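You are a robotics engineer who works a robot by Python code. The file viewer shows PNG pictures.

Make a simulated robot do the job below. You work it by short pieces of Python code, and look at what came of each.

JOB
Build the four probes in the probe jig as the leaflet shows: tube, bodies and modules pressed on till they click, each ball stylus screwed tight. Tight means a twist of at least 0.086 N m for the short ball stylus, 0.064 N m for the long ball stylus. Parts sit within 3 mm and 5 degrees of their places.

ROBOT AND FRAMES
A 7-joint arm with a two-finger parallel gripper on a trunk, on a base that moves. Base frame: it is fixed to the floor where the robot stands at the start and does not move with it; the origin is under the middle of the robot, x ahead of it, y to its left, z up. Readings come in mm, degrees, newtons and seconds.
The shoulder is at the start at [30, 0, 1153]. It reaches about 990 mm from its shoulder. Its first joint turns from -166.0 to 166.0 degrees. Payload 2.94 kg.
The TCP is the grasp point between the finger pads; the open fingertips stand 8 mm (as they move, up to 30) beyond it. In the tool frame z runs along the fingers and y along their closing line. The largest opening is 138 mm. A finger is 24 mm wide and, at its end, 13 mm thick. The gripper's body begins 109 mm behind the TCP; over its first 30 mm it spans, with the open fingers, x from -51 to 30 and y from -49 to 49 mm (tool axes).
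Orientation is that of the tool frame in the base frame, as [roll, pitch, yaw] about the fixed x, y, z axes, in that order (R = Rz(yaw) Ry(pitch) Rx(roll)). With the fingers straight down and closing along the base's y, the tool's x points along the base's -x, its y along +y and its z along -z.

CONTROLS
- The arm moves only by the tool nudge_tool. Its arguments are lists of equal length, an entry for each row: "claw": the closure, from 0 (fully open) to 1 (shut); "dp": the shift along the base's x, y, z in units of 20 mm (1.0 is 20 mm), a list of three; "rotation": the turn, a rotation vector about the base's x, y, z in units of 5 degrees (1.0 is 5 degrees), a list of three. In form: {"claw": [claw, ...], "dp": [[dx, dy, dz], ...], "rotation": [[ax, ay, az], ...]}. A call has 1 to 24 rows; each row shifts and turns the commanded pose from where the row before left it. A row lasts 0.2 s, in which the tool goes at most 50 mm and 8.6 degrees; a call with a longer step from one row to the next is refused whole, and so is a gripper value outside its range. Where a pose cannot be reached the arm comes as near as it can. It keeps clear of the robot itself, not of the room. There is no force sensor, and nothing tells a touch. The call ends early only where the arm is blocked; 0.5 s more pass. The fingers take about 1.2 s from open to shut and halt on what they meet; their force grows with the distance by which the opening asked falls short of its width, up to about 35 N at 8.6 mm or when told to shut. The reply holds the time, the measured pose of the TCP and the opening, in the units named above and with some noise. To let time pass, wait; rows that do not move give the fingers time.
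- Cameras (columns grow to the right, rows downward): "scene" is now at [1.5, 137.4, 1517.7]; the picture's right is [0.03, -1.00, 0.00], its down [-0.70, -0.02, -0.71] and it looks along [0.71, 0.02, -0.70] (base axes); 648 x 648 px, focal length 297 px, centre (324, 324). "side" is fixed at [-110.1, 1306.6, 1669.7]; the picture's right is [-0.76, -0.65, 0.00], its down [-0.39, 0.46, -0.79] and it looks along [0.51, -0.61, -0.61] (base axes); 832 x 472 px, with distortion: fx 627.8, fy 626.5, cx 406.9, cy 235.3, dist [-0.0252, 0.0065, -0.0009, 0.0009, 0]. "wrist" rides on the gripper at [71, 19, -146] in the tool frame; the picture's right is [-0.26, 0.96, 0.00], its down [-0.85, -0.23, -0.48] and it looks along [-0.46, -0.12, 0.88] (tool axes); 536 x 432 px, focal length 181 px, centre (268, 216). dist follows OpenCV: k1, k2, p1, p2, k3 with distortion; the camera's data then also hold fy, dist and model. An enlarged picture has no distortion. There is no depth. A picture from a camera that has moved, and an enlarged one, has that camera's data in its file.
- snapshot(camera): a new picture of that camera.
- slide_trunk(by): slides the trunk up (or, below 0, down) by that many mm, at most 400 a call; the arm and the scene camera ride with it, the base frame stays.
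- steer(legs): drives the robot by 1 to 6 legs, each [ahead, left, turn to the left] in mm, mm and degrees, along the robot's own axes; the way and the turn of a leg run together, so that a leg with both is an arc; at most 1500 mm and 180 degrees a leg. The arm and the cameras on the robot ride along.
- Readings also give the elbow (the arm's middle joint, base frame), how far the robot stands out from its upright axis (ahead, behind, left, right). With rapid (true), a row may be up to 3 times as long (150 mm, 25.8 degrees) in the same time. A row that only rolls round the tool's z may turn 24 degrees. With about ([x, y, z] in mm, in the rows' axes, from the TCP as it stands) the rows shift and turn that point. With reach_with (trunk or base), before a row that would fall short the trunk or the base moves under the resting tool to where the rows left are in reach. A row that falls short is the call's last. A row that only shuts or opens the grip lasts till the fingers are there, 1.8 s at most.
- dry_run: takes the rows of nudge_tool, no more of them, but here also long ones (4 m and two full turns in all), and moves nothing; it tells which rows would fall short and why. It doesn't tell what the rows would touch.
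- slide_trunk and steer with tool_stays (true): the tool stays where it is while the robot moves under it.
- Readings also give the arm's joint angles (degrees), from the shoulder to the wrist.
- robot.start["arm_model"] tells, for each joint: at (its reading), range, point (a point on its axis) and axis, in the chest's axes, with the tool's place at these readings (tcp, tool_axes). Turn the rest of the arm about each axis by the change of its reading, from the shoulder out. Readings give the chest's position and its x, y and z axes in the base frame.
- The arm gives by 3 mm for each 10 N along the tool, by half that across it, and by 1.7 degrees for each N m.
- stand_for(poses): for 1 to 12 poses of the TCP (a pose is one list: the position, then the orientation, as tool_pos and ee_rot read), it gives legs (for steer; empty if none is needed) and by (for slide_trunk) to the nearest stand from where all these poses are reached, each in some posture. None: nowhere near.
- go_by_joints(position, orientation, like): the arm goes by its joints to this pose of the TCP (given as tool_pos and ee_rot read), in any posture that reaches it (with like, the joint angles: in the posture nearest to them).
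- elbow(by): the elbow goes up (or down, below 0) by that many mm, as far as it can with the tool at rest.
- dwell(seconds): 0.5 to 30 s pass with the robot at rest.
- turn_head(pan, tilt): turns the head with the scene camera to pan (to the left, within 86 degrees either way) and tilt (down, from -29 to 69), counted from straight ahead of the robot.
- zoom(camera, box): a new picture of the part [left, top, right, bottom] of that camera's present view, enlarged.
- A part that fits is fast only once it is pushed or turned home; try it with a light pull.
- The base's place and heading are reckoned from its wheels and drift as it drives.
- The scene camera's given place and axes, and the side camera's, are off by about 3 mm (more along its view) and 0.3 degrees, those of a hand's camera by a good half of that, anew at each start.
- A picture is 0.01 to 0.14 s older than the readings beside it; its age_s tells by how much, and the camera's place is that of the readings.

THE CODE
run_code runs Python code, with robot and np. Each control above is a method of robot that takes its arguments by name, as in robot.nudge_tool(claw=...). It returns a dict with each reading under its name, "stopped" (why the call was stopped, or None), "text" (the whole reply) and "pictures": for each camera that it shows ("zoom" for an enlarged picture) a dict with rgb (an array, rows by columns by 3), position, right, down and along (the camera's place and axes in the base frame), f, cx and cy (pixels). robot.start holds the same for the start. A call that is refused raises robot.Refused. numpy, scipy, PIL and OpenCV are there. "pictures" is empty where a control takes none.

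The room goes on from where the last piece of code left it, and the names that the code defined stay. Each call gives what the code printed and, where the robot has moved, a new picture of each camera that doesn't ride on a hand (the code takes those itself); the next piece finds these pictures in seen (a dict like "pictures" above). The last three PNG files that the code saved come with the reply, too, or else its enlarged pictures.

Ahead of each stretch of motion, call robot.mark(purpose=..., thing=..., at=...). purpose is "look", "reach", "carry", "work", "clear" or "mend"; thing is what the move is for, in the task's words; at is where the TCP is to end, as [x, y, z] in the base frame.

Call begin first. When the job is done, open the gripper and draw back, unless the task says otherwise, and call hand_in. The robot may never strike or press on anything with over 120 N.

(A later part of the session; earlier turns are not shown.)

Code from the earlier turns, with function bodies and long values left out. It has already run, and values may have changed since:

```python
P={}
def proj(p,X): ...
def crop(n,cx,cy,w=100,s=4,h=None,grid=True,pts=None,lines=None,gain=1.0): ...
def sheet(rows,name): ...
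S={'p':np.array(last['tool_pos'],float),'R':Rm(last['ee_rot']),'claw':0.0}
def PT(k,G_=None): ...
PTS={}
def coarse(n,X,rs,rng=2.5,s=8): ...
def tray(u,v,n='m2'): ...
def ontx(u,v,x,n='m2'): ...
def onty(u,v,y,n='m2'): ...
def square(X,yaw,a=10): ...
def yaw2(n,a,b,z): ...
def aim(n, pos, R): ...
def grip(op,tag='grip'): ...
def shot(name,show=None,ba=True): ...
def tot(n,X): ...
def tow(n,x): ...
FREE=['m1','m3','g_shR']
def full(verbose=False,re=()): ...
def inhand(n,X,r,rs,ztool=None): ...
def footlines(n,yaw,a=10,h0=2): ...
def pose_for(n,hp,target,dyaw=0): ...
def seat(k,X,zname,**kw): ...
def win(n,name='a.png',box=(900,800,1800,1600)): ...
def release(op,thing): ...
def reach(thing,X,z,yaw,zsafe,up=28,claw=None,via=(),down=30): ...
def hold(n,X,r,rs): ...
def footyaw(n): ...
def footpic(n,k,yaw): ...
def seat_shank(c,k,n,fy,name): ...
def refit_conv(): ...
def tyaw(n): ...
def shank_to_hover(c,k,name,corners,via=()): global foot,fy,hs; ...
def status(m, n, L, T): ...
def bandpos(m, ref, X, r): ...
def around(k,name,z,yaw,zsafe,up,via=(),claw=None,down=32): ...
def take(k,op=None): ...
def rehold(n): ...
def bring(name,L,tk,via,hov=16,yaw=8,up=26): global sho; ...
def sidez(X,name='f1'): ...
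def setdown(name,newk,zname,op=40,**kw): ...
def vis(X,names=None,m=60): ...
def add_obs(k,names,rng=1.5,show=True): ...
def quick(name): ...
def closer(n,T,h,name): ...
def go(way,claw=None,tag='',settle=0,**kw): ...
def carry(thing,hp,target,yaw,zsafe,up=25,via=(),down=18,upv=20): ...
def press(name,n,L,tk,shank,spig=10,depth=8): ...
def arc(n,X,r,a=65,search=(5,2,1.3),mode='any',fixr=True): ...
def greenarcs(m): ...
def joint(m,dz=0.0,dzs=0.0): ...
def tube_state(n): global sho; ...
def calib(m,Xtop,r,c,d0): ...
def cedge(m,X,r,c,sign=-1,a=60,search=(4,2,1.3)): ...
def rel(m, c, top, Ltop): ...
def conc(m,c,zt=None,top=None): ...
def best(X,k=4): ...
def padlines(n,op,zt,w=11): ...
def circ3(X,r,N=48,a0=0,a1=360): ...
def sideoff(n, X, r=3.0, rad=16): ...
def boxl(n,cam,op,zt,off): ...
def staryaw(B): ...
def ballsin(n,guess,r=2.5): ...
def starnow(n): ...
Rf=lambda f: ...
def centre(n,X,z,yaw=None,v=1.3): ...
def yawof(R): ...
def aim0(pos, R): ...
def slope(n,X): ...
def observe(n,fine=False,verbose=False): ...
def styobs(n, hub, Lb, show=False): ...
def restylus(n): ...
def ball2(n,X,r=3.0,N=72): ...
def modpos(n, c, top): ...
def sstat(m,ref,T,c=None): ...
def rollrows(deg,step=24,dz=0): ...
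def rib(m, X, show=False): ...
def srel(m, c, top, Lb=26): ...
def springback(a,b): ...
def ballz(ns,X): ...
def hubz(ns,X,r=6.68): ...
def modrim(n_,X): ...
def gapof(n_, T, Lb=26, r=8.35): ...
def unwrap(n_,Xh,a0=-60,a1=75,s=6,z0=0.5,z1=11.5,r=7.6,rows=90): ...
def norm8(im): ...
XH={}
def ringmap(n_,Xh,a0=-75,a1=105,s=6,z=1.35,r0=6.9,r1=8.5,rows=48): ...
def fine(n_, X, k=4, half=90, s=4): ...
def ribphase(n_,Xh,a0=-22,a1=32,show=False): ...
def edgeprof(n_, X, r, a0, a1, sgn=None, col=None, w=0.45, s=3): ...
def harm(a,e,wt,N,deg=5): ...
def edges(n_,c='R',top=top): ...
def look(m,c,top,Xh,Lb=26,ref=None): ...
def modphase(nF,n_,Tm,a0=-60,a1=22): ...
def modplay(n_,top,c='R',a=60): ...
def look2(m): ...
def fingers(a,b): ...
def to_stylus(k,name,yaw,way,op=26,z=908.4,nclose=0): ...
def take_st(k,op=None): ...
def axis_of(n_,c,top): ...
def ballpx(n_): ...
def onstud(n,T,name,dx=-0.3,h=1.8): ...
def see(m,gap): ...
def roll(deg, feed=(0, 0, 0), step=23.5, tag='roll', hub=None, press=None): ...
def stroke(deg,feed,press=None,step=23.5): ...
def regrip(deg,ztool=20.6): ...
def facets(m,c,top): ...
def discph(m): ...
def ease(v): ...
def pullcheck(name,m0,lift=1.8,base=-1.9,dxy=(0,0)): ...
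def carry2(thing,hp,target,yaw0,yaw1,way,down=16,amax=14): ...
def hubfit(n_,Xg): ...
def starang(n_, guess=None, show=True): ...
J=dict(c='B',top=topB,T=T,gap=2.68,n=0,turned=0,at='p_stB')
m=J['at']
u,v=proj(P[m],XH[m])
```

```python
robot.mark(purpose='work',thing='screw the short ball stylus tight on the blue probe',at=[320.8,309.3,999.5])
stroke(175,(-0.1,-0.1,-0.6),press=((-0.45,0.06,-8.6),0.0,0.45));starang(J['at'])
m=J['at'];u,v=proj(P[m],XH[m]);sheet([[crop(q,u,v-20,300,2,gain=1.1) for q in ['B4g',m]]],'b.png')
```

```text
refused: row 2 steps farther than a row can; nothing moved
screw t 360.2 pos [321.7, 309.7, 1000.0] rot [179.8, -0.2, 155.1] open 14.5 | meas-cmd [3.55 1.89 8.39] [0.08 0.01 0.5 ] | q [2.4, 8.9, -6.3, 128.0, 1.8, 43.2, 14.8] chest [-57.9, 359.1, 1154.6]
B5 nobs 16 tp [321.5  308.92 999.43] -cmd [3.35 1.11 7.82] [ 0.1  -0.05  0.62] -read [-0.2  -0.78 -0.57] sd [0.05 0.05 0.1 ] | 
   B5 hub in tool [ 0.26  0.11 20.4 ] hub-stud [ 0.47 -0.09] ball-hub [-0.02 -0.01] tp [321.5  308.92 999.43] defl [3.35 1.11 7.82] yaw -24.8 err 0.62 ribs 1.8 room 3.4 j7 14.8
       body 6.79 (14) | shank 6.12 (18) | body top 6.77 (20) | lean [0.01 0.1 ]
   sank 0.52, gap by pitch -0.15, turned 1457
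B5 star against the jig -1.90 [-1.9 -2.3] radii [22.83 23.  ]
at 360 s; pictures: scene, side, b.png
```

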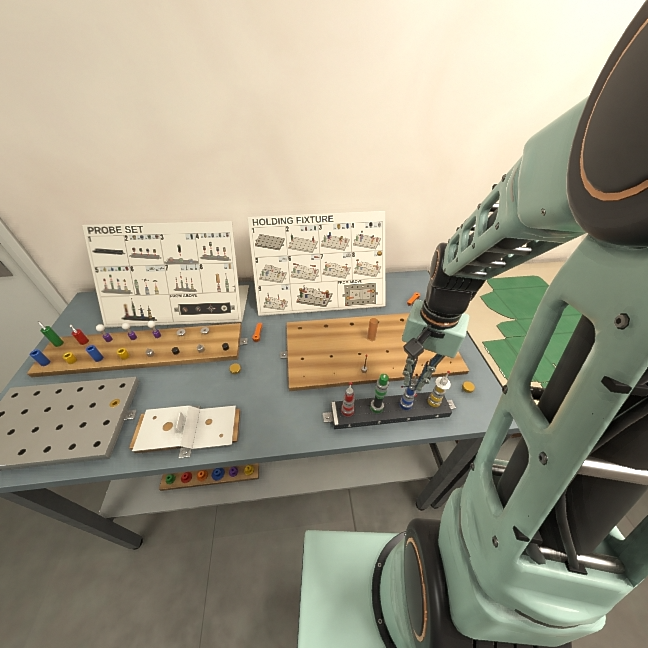

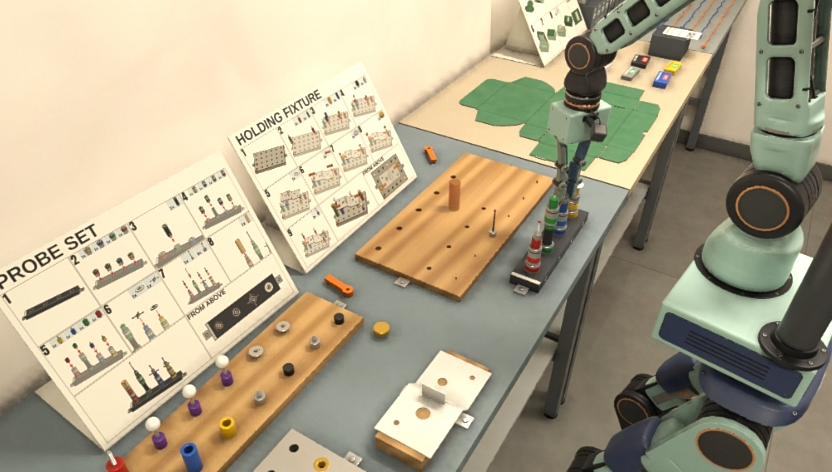

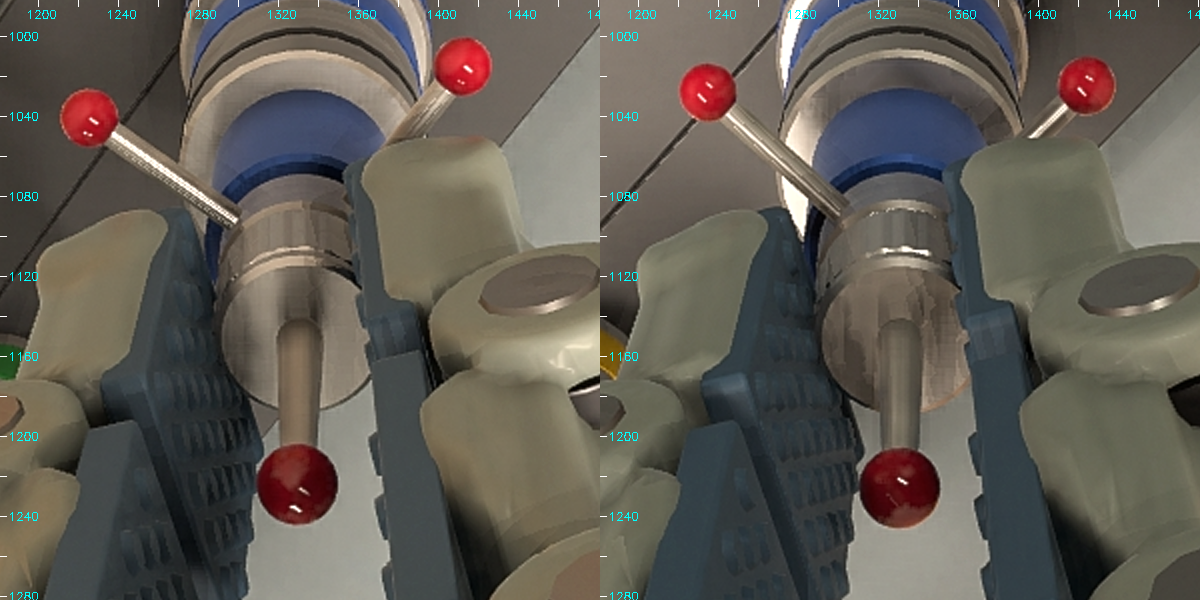

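```python
stroke(30,(0,0,-0.3),step=15);starang(J['at'])
m=J['at'];u,v=proj(P[m],XH[m]);sheet([[crop(q,u,v-20,300,2,gain=1.1) for q in ['B5',m]]],'b.png')
```

```text
screw t 361.3 pos [321.3, 309.4, 999.9] rot [179.6, -0.1, 124.8] open 14.5 | meas-cmd [3.15 1.59 8.59] [ 0.12 -0.36  0.2 ] | q [-1.0, 8.8, -10.0, 128.4, 2.8, 42.9, 44.1] chest [-58.0, 359.2, 1154.6]
B6 nobs 13 tp [321.13 308.76 999.38] -cmd [2.98 0.95 8.06] [ 0.15 -0.39  0.18] -read [-0.17 -0.64 -0.52] sd [0.05 0.04 0.11] | 
   B6 hub in tool [ 0.4   0.17 20.35] hub-stud [ 0.34 -0.01] ball-hub [-0.08 -0.03] tp [321.13 308.76 999.38] defl [2.98 0.95 8.06] yaw -55.2 err 0.18 ribs 1.4 room 3.4 j7 44.1
       body 2.68 (16) | shank 6.04 (22) | body top 2.61 (17) | lean [0.06 0.14]
   sank 0.05, gap by pitch -0.21, turned 1487
B6 star against the jig -25.55 [-25.8 -25.8] radii [22.89 23.08]
at 361 s; pictures: scene, side, b.png
```

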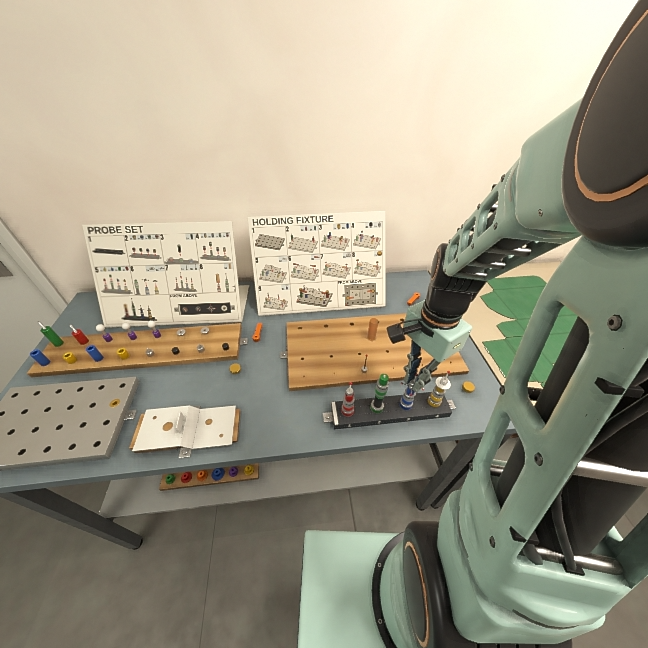

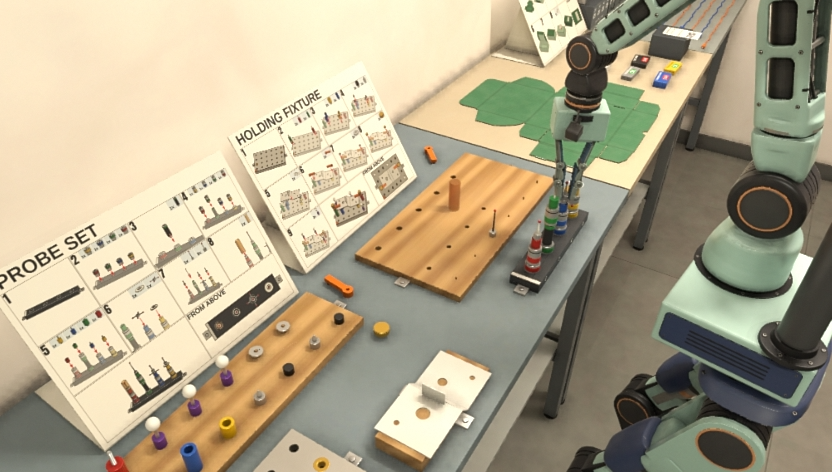

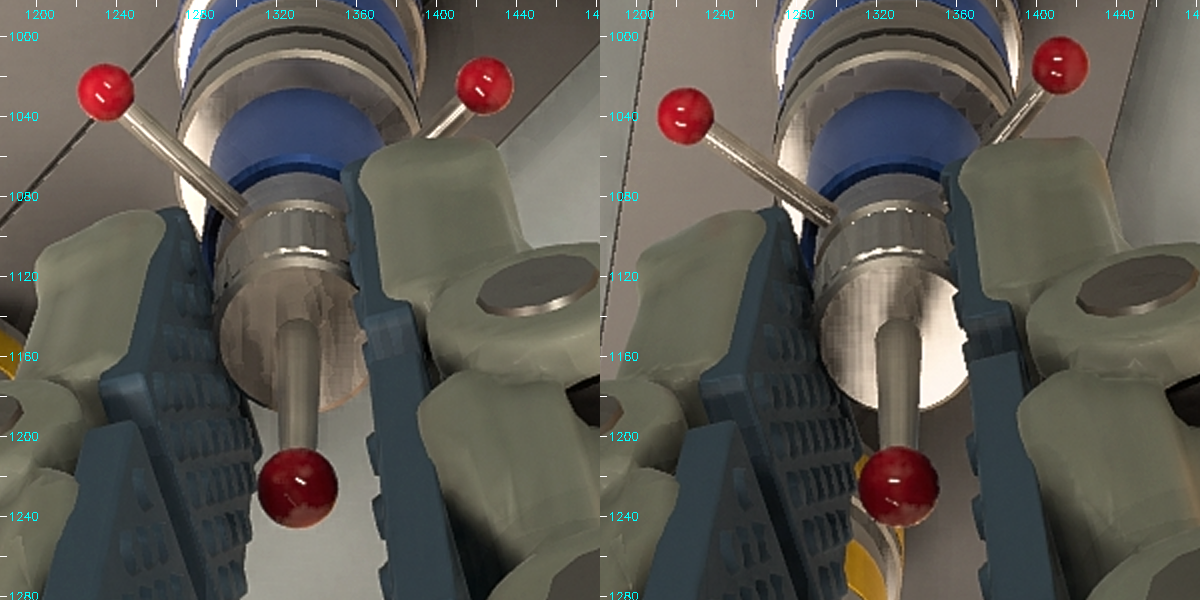

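```python
stroke(58,(0,0,0),press=((-0.15,0.02,-2.4),0.0,0.4),step=15);starang(J['at'])
m=J['at'];u,v=proj(P[m],XH[m]);sheet([[crop(q,u,v-20,300,2,gain=1.1) for q in ['B6',m]]],'b.png')
```

```text
screw t 362.6 pos [320.9, 309.6, 998.6] rot [179.8, -0.3, 66.9] open 14.5 | meas-cmd [2.9  1.77 9.69] [ 0.01 -0.39  0.3 ] | q [-8.3, 9.0, -17.5, 128.5, 4.2, 42.7, 100.9] chest [-58.4, 359.3, 1154.6]
B7 nobs 11 tp [321.13 309.45 999.22] -cmd [ 3.14  1.63 10.31] [-0.14 -0.49  0.32] -read [ 0.23 -0.15  0.62] sd [0.06 0.04 0.09] | 
   B7 hub in tool [ 0.52  0.14 20.2 ] hub-stud [0.79 0.57] ball-hub [0.2  0.24] tp [321.13 309.45 999.22] defl [ 3.14  1.63 10.31] yaw -113.1 err 0.32 ribs 0.9 room 6.0 j7 100.9
       body 10.23 (13) | shank 6.52 (15) | body top 9.55 (26) | lean [0.18 0.47]
   sank 0.16, gap by pitch -0.32, turned 1545
B7 star against the jig 10.15 [ 8.  11.2] radii [23.38 23.82]
at 363 s; pictures: scene, side, b.png
```

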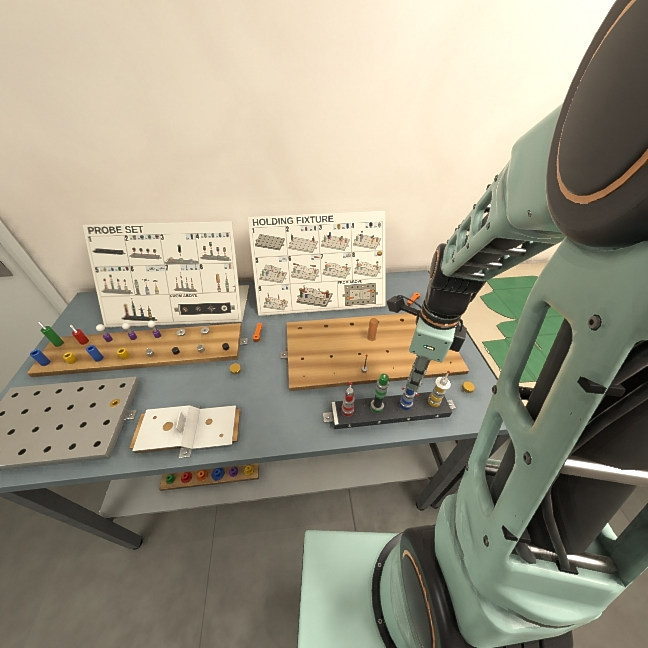

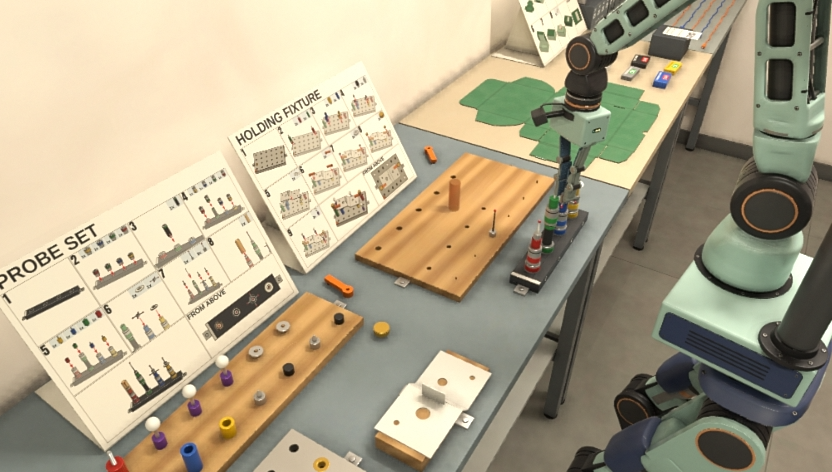

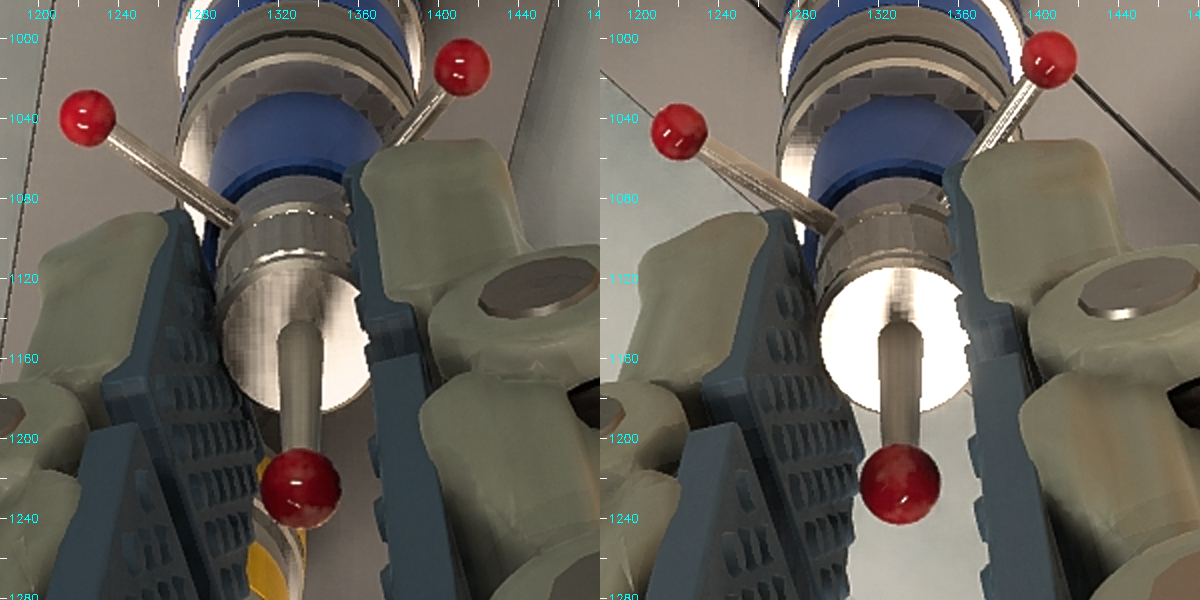

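```python
for m in P:
    if m in XH:
        p=P[m];y=yawof(p['tR'])
        try: ph=ribphase(m,XH[m])
        except Exception as e: ph=np.nan
        print(m,'yaw %.1f err %.2f'%(y,(y-yawof(p['cR'])+180)%360-180),'ribs %.1f'%ph,'defl',(p['tp']-p['cp']).round(2),'z %.2f'%p['tp'][2],'hub',tot(m,XH[m]).round(2))
print([k for k in P][-90:])
```

```text
p_stA yaw 157.9 err 0.08 ribs 2.0 defl [ 1.23 -0.02  0.14] z 993.09 hub [-0.04 -0.23 19.49]
a1 yaw 8.2 err 0.40 ribs 12.6 defl [1.15 0.24 1.  ] z 992.75 hub [ 0.14  0.41 19.45]
a2 yaw -152.1 err 0.05 ribs 1.2 defl [ 1.16 -0.13  0.64] z 992.39 hub [ 0.46 -0.25 19.39]
a2o yaw -152.3 err -0.16 ribs 1.3 defl [ 1.21 -0.06 -0.51] z 991.24 hub [ 0.27 -0.17 18.24]
a3 yaw 170.2 err 0.39 ribs 7.2 defl [ 0.57 -0.01 -0.23] z 992.27 hub [ 0.63 -0.3  19.27]
a4 yaw -156.1 err 0.09 ribs 7.4 defl [ 1.12 -0.33  0.31] z 991.71 hub [ 0.98 -0.28 19.41]
a4o yaw -156.0 err 0.11 ribs 7.3 defl [ 1.1  -0.44  0.3 ] z 991.70 hub [ 0.58 -0.45 19.4 ]
a5 yaw 170.3 err 0.41 ribs 4.7 defl [ 0.52 -0.38 -0.38] z 991.51 hub [ 0.09 -0.27 19.21]
a6 yaw -156.1 err 0.00 ribs 4.9 defl [ 1.15 -0.23  0.05] z 990.85 hub [ 0.4  -0.27 19.05]
a6o yaw -156.2 err -0.02 ribs 5.2 defl [ 1.08 -0.34 -0.96] z 989.83 hub [ 0.44 -0.36 18.03]
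a7 yaw 170.0 err 0.15 ribs 2.3 defl [ 0.64 -0.24 -1.04] z 990.30 hub [ 0.11 -0.46 18.5 ]
a8 yaw -156.1 err 0.01 ribs 0.8 defl [ 0.93 -0.31 -0.67] z 989.63 hub [ 0.49 -0.2  18.23]
a8o yaw -156.3 err -0.18 ribs 1.4 defl [ 0.85 -0.34 -1.7 ] z 988.60 hub [ 0.53 -0.24 17.2 ]
a9 yaw 44.0 err 0.19 ribs 2.6 defl [ 0.1  -0.61 -1.3 ] z 990.00 hub [-1.18  0.43 18.6 ]
a10 yaw -156.2 err -0.06 ribs 6.5 defl [ 1.54 -0.38 -0.94] z 989.76 hub [-0.93 -0.15 18.65]
a10o yaw -156.3 err -0.19 ribs 6.0 defl [ 0.39 -0.52 -2.08] z 988.61 hub [ 1.07  0.15 17.51]
a11o yaw 4.4 err 0.51 ribs 13.5 defl [ 0.77 -0.51 -2.27] z 989.22 hub [ 0.1  -0.3  18.12]
a11 yaw 4.2 err 0.34 ribs 11.6 defl [ 0.62 -0.51 -1.65] z 991.25 hub [-0.14  0.4  20.15]
a12 yaw -156.0 err 0.10 ribs 0.9 defl [ 1.17 -0.1  -1.25] z 991.15 hub [ 0.04 -0.22 20.15]
a13 yaw -163.6 err 0.00 ribs 1.1 defl [ 1.17 -0.22 -1.24] z 991.16 hub [-0.04 -0.23 20.16]
a15 yaw -133.4 err 0.27 ribs 0.7 defl [ 1.39  0.22 -1.78] z 990.92 hub [-0.71 -0.18 19.92]
a16 yaw -140.7 err 0.48 ribs 1.0 defl [ 1.49  0.87 -1.77] z 990.93 hub [-0.71 -0.2  19.94]
a17 yaw -148.6 err 0.05 ribs 0.3 defl [ 1.41  0.67 -1.75] z 990.94 hub [-0.79 -0.24 19.96]
a18 yaw -148.6 err 0.05 ribs 0.5 defl [ 0.89  0.73 -1.87] z 990.83 hub [ 0.18 -0.31 19.84]
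a19 yaw -155.8 err 0.40 ribs 13.5 defl [ 1.    0.28 -1.92] z 990.78 hub [ 0.01 -0.27 19.78]
a22 yaw -125.9 err 0.25 ribs 11.9 defl [ 1.02  0.55 -2.16] z 991.74 hub [ 0.44 -0.18 20.74]
a23 yaw -125.9 err 0.29 ribs 11.8 defl [1.49 0.46 4.84] z 991.54 hub [ 0.51 -0.14 20.55]
a24 yaw -133.2 err 0.45 ribs 12.0 defl [1.5  0.5  4.87] z 991.56 hub [ 0.5  -0.16 20.57]
a25 yaw -140.9 err 0.25 ribs 12.0 defl [1.63 0.33 4.82] z 991.52 hub [ 0.45 -0.18 20.53]
a26 yaw -148.2 err 0.45 ribs 11.8 defl [1.69 0.78 4.71] z 991.41 hub [ 0.5  -0.15 20.42]
a27 yaw -155.5 err 0.64 ribs 11.8 defl [1.56 0.45 4.75] z 991.45 hub [ 0.34 -0.18 20.46]
a28 yaw -106.1 err 0.05 ribs 1.9 defl [ 1.08  0.58 -1.94] z 992.36 hub [ 0.33 -0.01 21.36]
a29 yaw -106.2 err -0.04 ribs 2.5 defl [1.68 0.57 7.88] z 992.17 hub [ 0.41  0.06 21.18]
a30 yaw -128.5 err 0.20 ribs 12.2 defl [2.05 0.66 7.51] z 991.81 hub [ 0.43  0.   20.81]
a31 yaw -135.3 err 0.83 ribs 8.3 defl [2.06 0.77 7.55] z 991.85 hub [ 0.2  -0.12 20.86]
Y1 yaw 167.9 err 0.17 ribs 7.0 defl [ 0.8   0.36 -0.78] z 1000.69 hub [-0.16 -0.   19.85]
Y1o yaw 168.0 err 0.25 ribs 7.8 defl [ 0.56  0.81 -2.25] z 999.22 hub [ 0.31  0.42 18.39]
Y1g yaw 136.2 err 0.46 ribs 7.5 defl [ 1.11  1.08 -1.87] z 1002.08 hub [-0.62 -0.02 21.25]
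Y2 yaw 167.8 err 0.13 ribs 6.5 defl [ 0.97  1.15 -1.57] z 1001.39 hub [-0.56 -0.02 21.19]
Y2o yaw 168.0 err 0.29 ribs 7.1 defl [ 1.08  1.36 -2.62] z 1000.34 hub [-0.59  0.96 20.14]
Y2g yaw 136.0 err 0.32 ribs 5.5 defl [ 1.95  0.47 -1.83] z 1001.86 hub [-1.5   0.   21.66]
Y3 yaw 168.0 err 0.31 ribs 5.5 defl [ 1.48  0.93 -1.44] z 1001.25 hub [-1.58 -0.04 21.69]
Y3o yaw 167.9 err 0.17 ribs 4.9 defl [ 2.45  0.77 -1.37] z 1001.32 hub [-2.22 -0.29 21.75]
Y3b yaw 139.9 err 0.23 ribs 6.9 defl [ 2.35  0.83 -1.22] z 1000.83 hub [-1.13  0.89 21.27]
Y3g yaw 139.7 err 0.03 ribs 7.4 defl [ 2.55  1.11 -1.96] z 999.52 hub [ 0.13 -0.06 19.97]
Y4 yaw 165.7 err -0.00 ribs 8.6 defl [2.81 0.7  5.96] z 998.34 hub [ 0.38  0.   19.3 ]
Y4o yaw 165.8 err 0.09 ribs 7.7 defl [ 2.13  0.87 -0.3 ] z 1000.09 hub [ 0.63  0.09 21.04]
Y4b yaw -3.8 err 0.48 ribs 4.9 defl [ 1.32  1.46 -1.17] z 1000.09 hub [-1.22 -0.72 21.04]
Y4g yaw -4.1 err 0.23 ribs 6.5 defl [ 1.54  1.45 -1.15] z 999.76 hub [-0.28  0.16 20.71]
Y5 yaw 166.1 err 0.37 ribs 1.4 defl [2.66 0.64 7.78] z 999.28 hub [ 0.    0.06 20.23]
Y6 yaw 166.1 err 0.40 ribs 2.4 defl [ 2.17  1.14 -1.63] z 998.92 hub [-0.08 -0.01 19.87]
B1 yaw 177.7 err 0.10 ribs 2.3 defl [ 1.88  0.53 -0.29] z 1001.80 hub [-0.05  0.14 20.72]
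B1o yaw 177.7 err 0.11 ribs 3.5 defl [ 1.79  0.74 -2.77] z 999.31 hub [-0.26  0.34 18.23]
B1b yaw 149.7 err 0.13 ribs 4.8 defl [ 2.14  1.4  -1.03] z 1001.96 hub [ 0.13  0.54 20.88]
B1g yaw 149.9 err 0.26 ribs 5.5 defl [ 2.11  1.43 -1.13] z 1001.85 hub [ 0.2   0.11 20.77]
B2 yaw -168.0 err 0.38 ribs 4.5 defl [ 2.36  0.8  -0.95] z 1001.33 hub [ 0.24  0.11 20.87]
B2o yaw -168.0 err 0.37 ribs 5.5 defl [ 2.34  0.94 -1.05] z 1001.23 hub [-0.07  0.47 20.77]
B2b yaw 149.8 err 0.25 ribs 8.7 defl [ 1.62  1.4  -0.86] z 1001.37 hub [ 0.86 -0.02 20.9 ]
B2g yaw 149.6 err -0.04 ribs 7.7 defl [ 2.36  1.37 -0.89] z 1001.08 hub [-0.42  0.08 20.62]
B3 yaw -170.4 err -0.03 ribs 7.7 defl [ 1.81  1.3  -0.63] z 1000.64 hub [-0.61  0.09 20.79]
B3o yaw -170.4 err 0.04 ribs 8.1 defl [ 1.82  1.37 -0.63] z 1000.64 hub [-0.51  0.76 20.8 ]
B3b yaw 150.0 err 0.41 ribs 12.9 defl [ 2.59  1.62 -1.11] z 1000.39 hub [-0.14  1.05 20.55]
B3g yaw 149.9 err 0.26 ribs 12.1 defl [ 2.92  1.18 -0.85] z 1000.69 hub [-0.49  0.11 20.85]
B4 yaw -172.4 err -0.03 ribs 12.4 defl [ 2.38  1.46 -0.63] z 1000.22 hub [-0.58  0.08 21.  ]
B4o yaw -172.5 err -0.06 ribs 12.7 defl [ 2.4   1.51 -0.71] z 1000.14 hub [-0.11  0.73 20.93]
B4b yaw 150.1 err 0.52 ribs 3.8 defl [ 2.21  1.79 -0.69] z 1000.12 hub [ 0.39  0.4  20.91]
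B4g yaw 149.7 err 0.09 ribs 3.3 defl [ 2.23  1.67 -0.86] z 999.95 hub [ 0.26  0.11 20.74]
B5 yaw -24.8 err 0.62 ribs 1.8 defl [3.35 1.11 7.82] z 999.43 hub [ 0.26  0.11 20.4 ]
B6 yaw -55.2 err 0.18 ribs 1.4 defl [2.98 0.95 8.06] z 999.38 hub [ 0.4   0.17 20.35]
B7 yaw -113.1 err 0.32 ribs 0.9 defl [ 3.14  1.63 10.31] z 999.22 hub [ 0.52  0.14 20.2 ]
['p_stA', 'a1', 'a2', 'a2o', 'a3', 'a4', 'a4o', 'a5', 'a6', 'a6o', 'a7', 'a8', 'a8o', 'a9', 'a10', 'a10o', 'a11o', 'a11', 'a12', 'a12F', 'a13', 'a13F', 'a14', 'a15', 'a16', 'a17', 'a17F', 'a18', 'a19', 'a19F', 'a20', 'a21', 'a22', 'a23', 'a24', 'a25', 'a26', 'a27', 'a27F', 'a28', 'a29', 'a30', 'a31', 'a31F', 'a32', 'a33', 'o_stC', 'g_stC', 'h_stC', 'p_stC', 'Y1', 'Y1o', 'Y1g', 'Y2', 'Y2o', 'Y2g', 'Y3', 'Y3o', 'Y3b', 'Y3g', 'Y4', 'Y4o', 'Y4b', 'Y4g', 'Y5', 'u_stC', 'Y6', 'o_stB', 'g_stB', 'h_stB', 'p_stB', 'B1', 'B1o', 'B1b', 'B1g', 'B2', 'B2o', 'B2b', 'B2g', 'B3', 'B3o', 'B3b', 'B3g', 'B4', 'B4o', 'B4b', 'B4g', 'B5', 'B6', 'B7']
at 363 s; pictures: none, as the robot has not moved
```

```python
stroke(12.5,(-0.5,-0.45,0),press=((-0.15,0.02,-2.2),0.0,0.5),step=5);starang(J['at'])
m=J['at'];u,v=proj(P[m],XH[m]);sheet([[crop(q,u,v-20,300,2,gain=1.1) for q in ['B7',m]]],'b.png')
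```

```text
screw t 363.7 pos [320.7, 309.1, 998.6] rot [179.6, -0.5, 54.5] open 14.5 | meas-cmd [ 3.45  1.65 11.89] [-0.02 -0.71  0.4 ] | q [-9.7, 9.1, -19.2, 128.6, 4.8, 42.5, 112.5] chest [-58.5, 359.7, 1153.4]
B8 nobs 11 tp [320.87 308.94 999.08] -cmd [ 3.62  1.49 12.36] [-0.02 -0.65  0.46] -read [ 0.17 -0.16  0.48] sd [0.06 0.05 0.08] | 
   B8 hub in tool [ 0.61  0.17 20.06] hub-stud [0.75 0.08] ball-hub [0.19 0.18] tp [320.87 308.94 999.08] defl [ 3.62  1.49 12.36] yaw -125.4 err 0.46 ribs 14.2 room 10.3 j7 112.5
       body 3.55 (15) | shank 6.24 (15) | body top 3.06 (22) | lean [0.21 0.14]
   sank 0.14, gap by pitch -0.35, turned 1557
B8 star against the jig 0.85 [-0.9  1.1] radii [23.05 23.66]
at 364 s; pictures: scene, side, b.png
```

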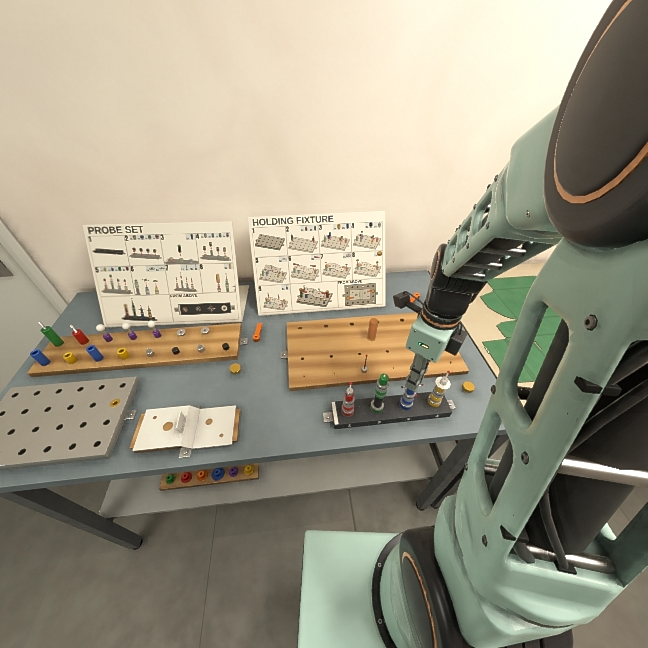

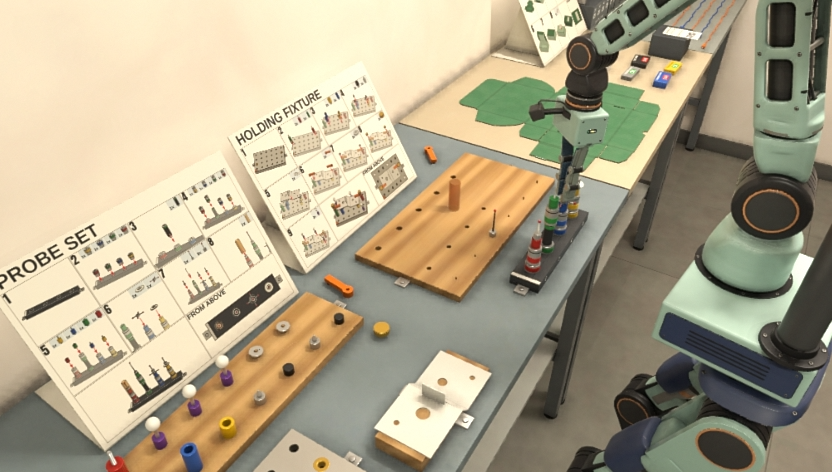

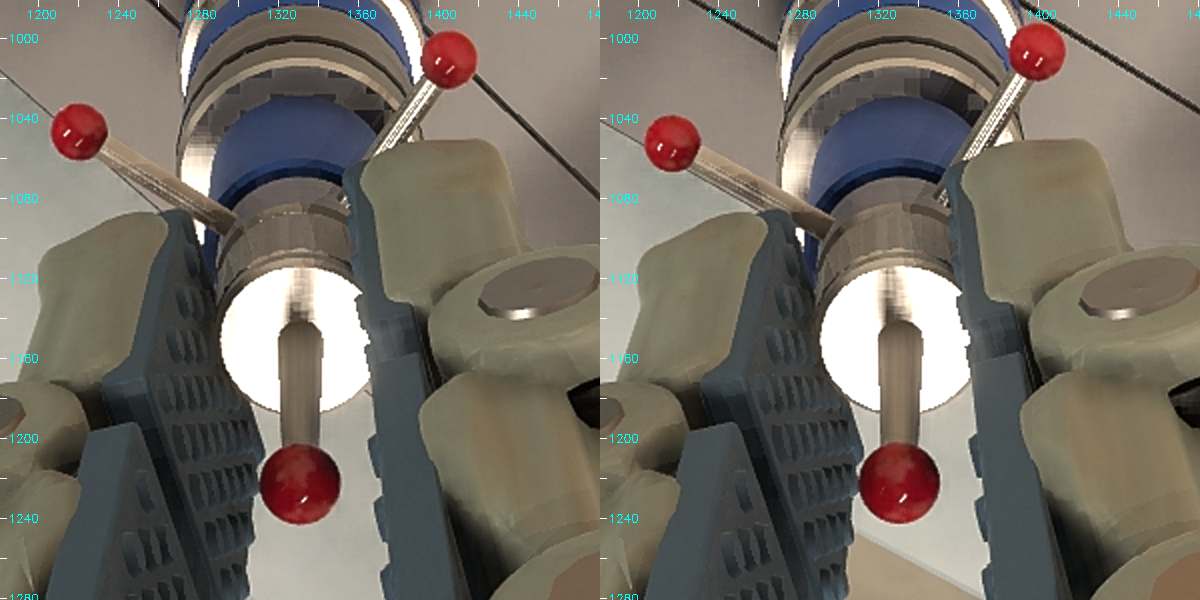

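```python
dz=pullcheck('blue probe','B8',lift=1.8,base=-1.0,dxy=(0.7,-0.2))
print(P['u_stB']['tp'],tot('u_stB',hubfit('u_stB',XH['B8']+[0,0,dz])))
```

```text
pull t 365.6 pos [318.7, 309.7, 1001.2] rot [179.9, -0.3, 54.5] open 14.5 | meas-cmd [ 0.75  2.45 -0.68] [-0.   -0.35  0.4 ] | q [-9.8, 8.7, -19.2, 128.6, 4.4, 43.2, 112.9] chest [-57.7, 359.0, 1152.5]
u_stB nobs 11 tp [ 320.33  309.03 1000.29] -cmd [ 2.38  1.78 -1.59] [-0.04 -0.24  0.38] -read [ 1.63 -0.67 -0.91] sd [0.07 0.05 0.08] | 
hand rose 1.21 [ 320.33  309.03 1000.29] [ 2.38  1.78 -1.59]
B8 body top [0.42 0.03] 0.92 band [ 0.24 -0.06] 1.0 shank [ 0.03 -0.2 ] 0.98
u_stB body top [-0.31 -0.06] 0.92 band [-0.23 -0.16] 1.0 shank [-0.26 -0.27] 1.0
u_stB body top [-0.02  0.16] 0.94 band [0.01 0.02] 1.0 shank [-0.05 -0.11] 0.98
shank moved in the side picture by [ 1.07 -1.88]
[ 320.33  309.03 1000.29] [ 0.58  0.16 20.05]
at 366 s; pictures: scene, side, f1.png, b.png
```

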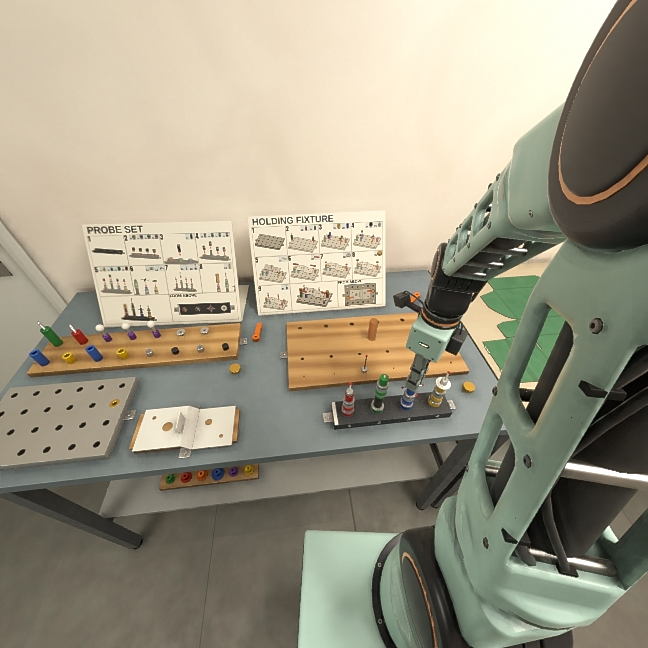

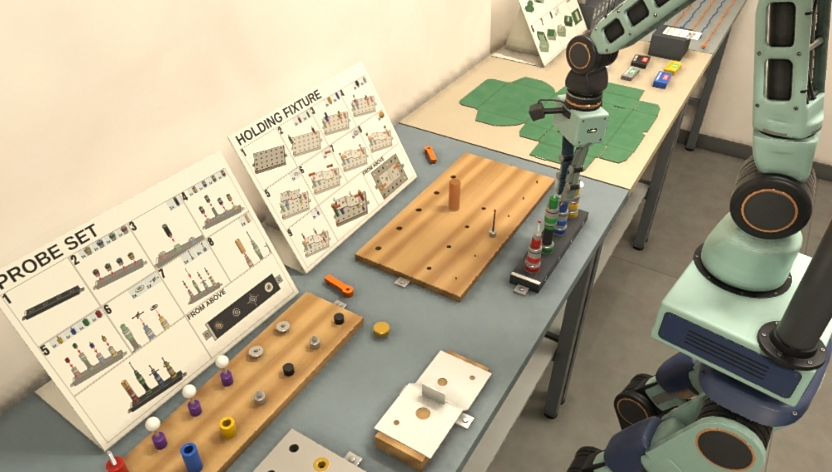

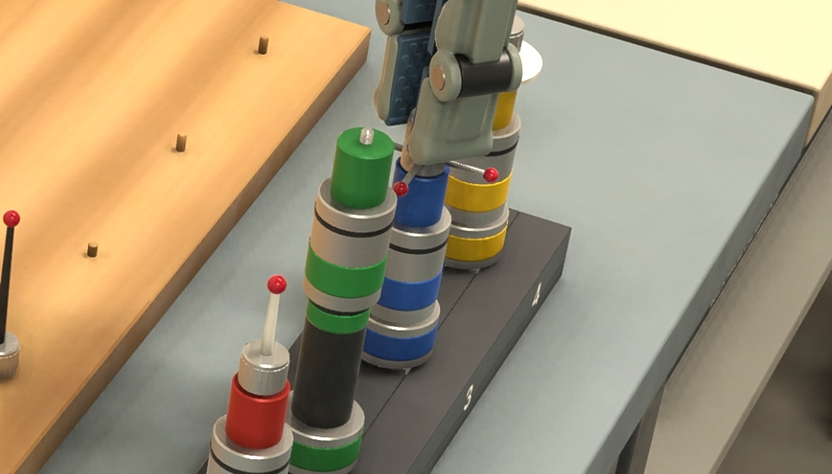

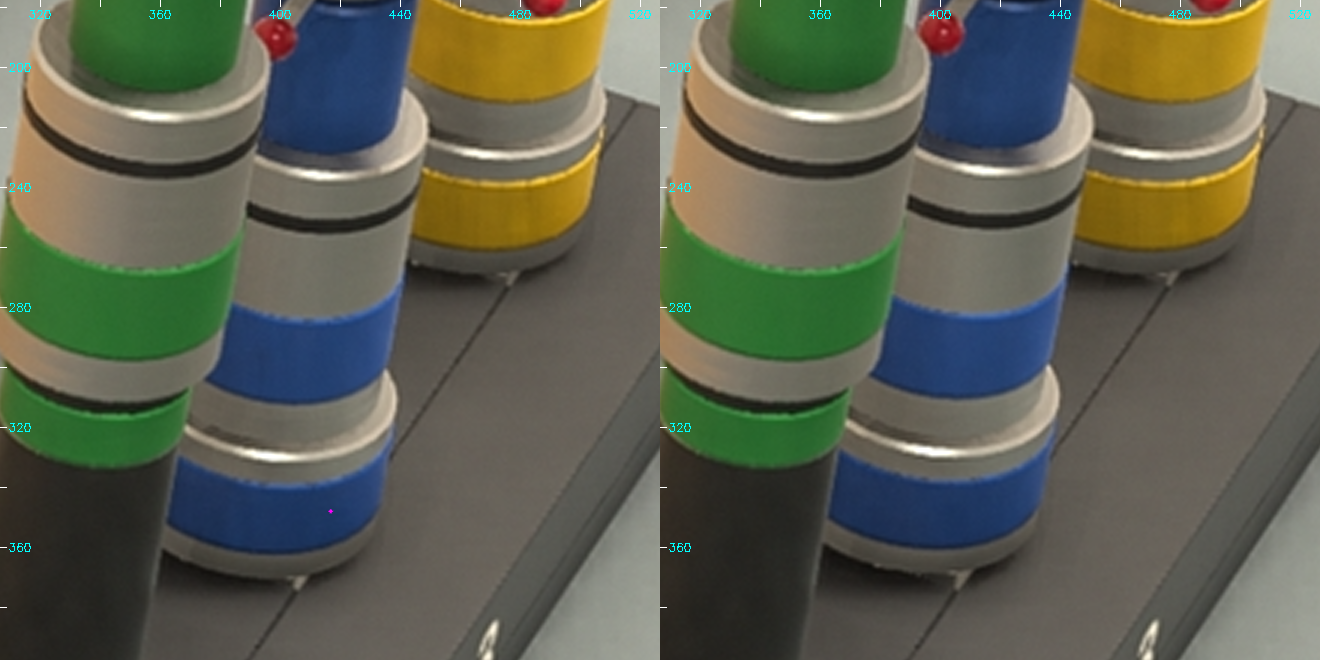

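```python
robot.mark(purpose='work',thing='set the blue probe back down in its pocket',at=[320.5,309.1,999.1])
go([(S['p']+[0.1,0.1,-2.6],None,1.4)],tag='down')
J['at']=see('B9',0);starang('B9')
for n in ['o_stB','h_stB','p_stB','B9']:
    print(n,P[n]['tp'].round(1),round(yawof(P[n]['tR']),1))
print(PT('stL'),PTS['stL'],PT('j_moG'),FREE)
```

```text
down t 366.3 pos [320.5, 309.1, 999.7] rot [179.8, -0.2, 54.5] open 14.5 | meas-cmd [2.45 1.75 0.42] [-0.14 -0.37  0.4 ] | q [-9.9, 8.9, -19.2, 128.6, 4.3, 43.0, 113.2] chest [-58.1, 358.9, 1152.7]
B9 nobs 11 tp [320.55 309.23 999.55] -cmd [2.5  1.88 0.27] [-0.12 -0.22  0.35] -read [ 0.05  0.13 -0.15] sd [0.07 0.05 0.08] | 
   B9 hub in tool [ 0.41  0.09 20.52] hub-stud [0.09 0.22] ball-hub [-0.01  0.17] tp [320.55 309.23 999.55] defl [2.5  1.88 0.27] yaw -125.6 err 0.35 ribs 14.2 room 10.3 j7 113.2
       body 3.67 (16) | shank 6.63 (17) | body top 3.36 (21) | lean [0.08 0.17]
B9 star against the jig 0.71 [1.5 0.3] radii [23.15 23.31]
o_stB [544.3 416.7 908.9] -66.2
h_stB [ 320.3  308.9 1008.7] 139.6
p_stB [ 320.2  309.6 1002.5] 139.6
B9 [320.6 309.2 999.5] -125.6
[424.02 399.61 939.83] {'z': 'z_stL', 'kind': 'ball', 'on': True, 'r': 3.0, 'seen': True} [ 311.02  378.64 1008.51] ['Y4b', 'Y6', 'o_stB', 'h_stB']
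at 366 s; pictures: scene, side, 4212_zoom.png, 4213_zoom.png, 4214_zoom.png
```

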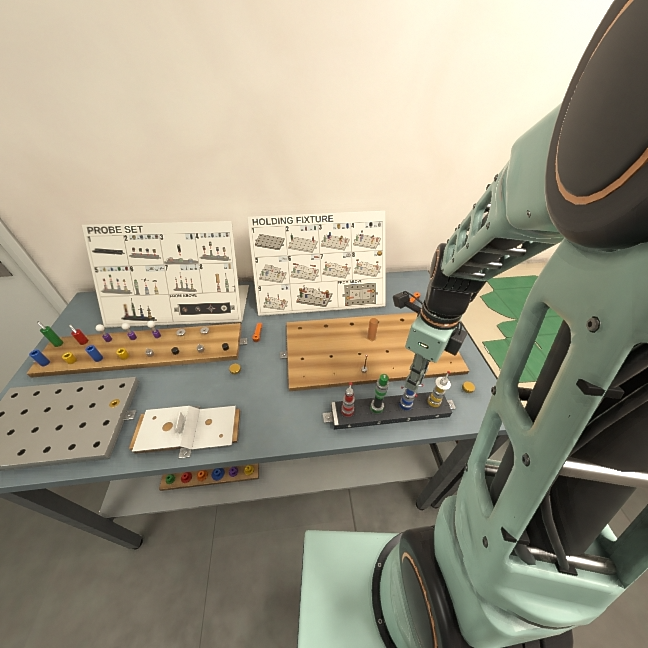

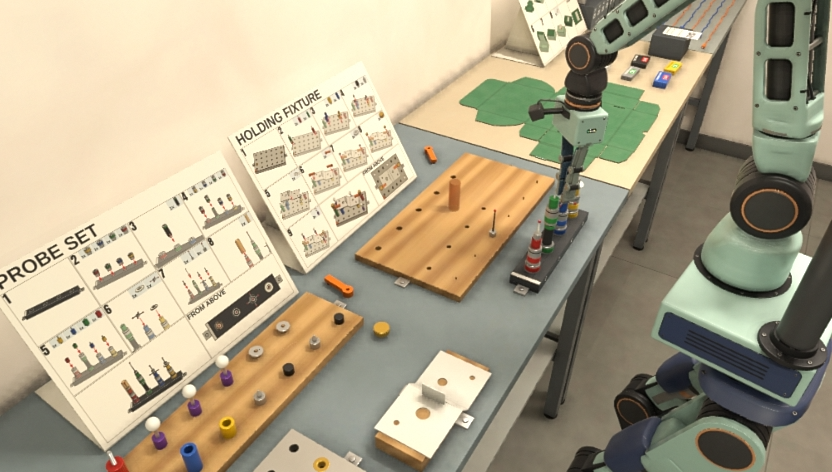

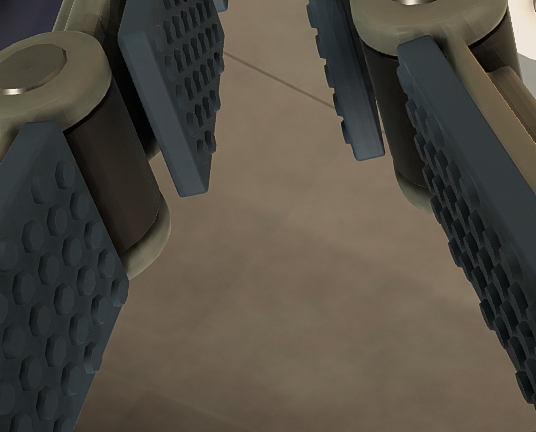

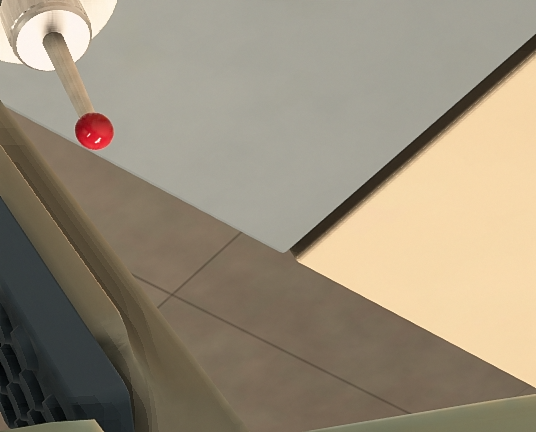

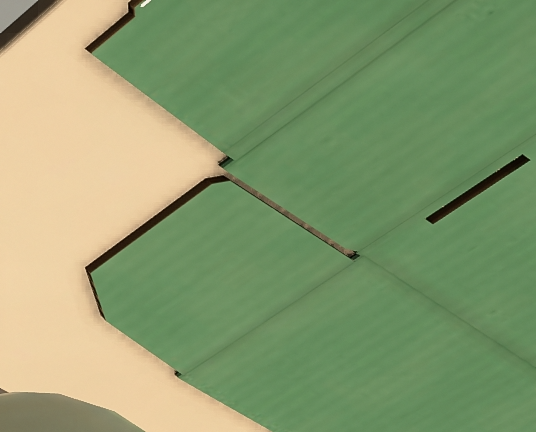

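```python
release(26,'short ball stylus on the blue probe')
p0=S['p'].copy()
n=to_stylus('stL','long ball stylus',12,way=[(p0+[0,0,20],0.1,14),(p0+[1,0,44],0.22,20),(p0+[22,14,54],0.34,24),((385,362,1036),0.62,30)])
```

```text
release t 366.8 pos [320.5, 309.7, 998.2] rot [179.9, -0.1, 54.5] open 25.9 | meas-cmd [ 2.45  2.35 -1.08] [-0.17 -0.23  0.4 ] | q [-10.0, 8.9, -19.2, 128.7, 4.3, 42.9, 113.3] chest [-57.8, 359.1, 1152.5]
reach t 371.4 pos [423.1, 401.4, 907.7] rot [-180.0, -0.4, -168.0] open 25.9 | meas-cmd [ 1.19  3.41 -1.9 ] [-0.03  0.36  0.27] | q [-3.0, 31.7, 2.9, 111.8, -2.6, 37.0, -4.6] chest [-57.8, 359.0, 1152.6]
o_stL nobs 13 tp [423.82 400.19 908.57] -cmd [ 1.91  2.2  -1.03] [0.05 0.43 0.24] -read [ 0.72 -1.21  0.87] sd [0.03 0.03 0.04] | 
o_stL nobs 13 tp [423.86 400.19 908.57] -cmd [ 1.95  2.2  -1.03] [0.05 0.43 0.24] -read [ 0.76 -1.21  0.87] sd [0.06 0.06 0.06] | bF(-0.0,-0.3) bR(0.4,-0.0) bLf(-0.2,0.3) jF(-0.3,-0.3) jB(-0.6,-1.5) sF(0.4,0.5) sB(-0.2,-0.0) w1(0.1,-0.4) w2(0.0,0.1) stL(0.2,-0.1) ho_moG(-0.1,0.3) ho_moB(-0.0,0.3) ho_moY(-0.4,0.2)
ball in tool [  0.21  -0.56 -31.26] hub [-0.2  -0.64 20.87] want [-0.1   0.17  0.  ]
at 371 s; pictures: scene, side, a.png
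```

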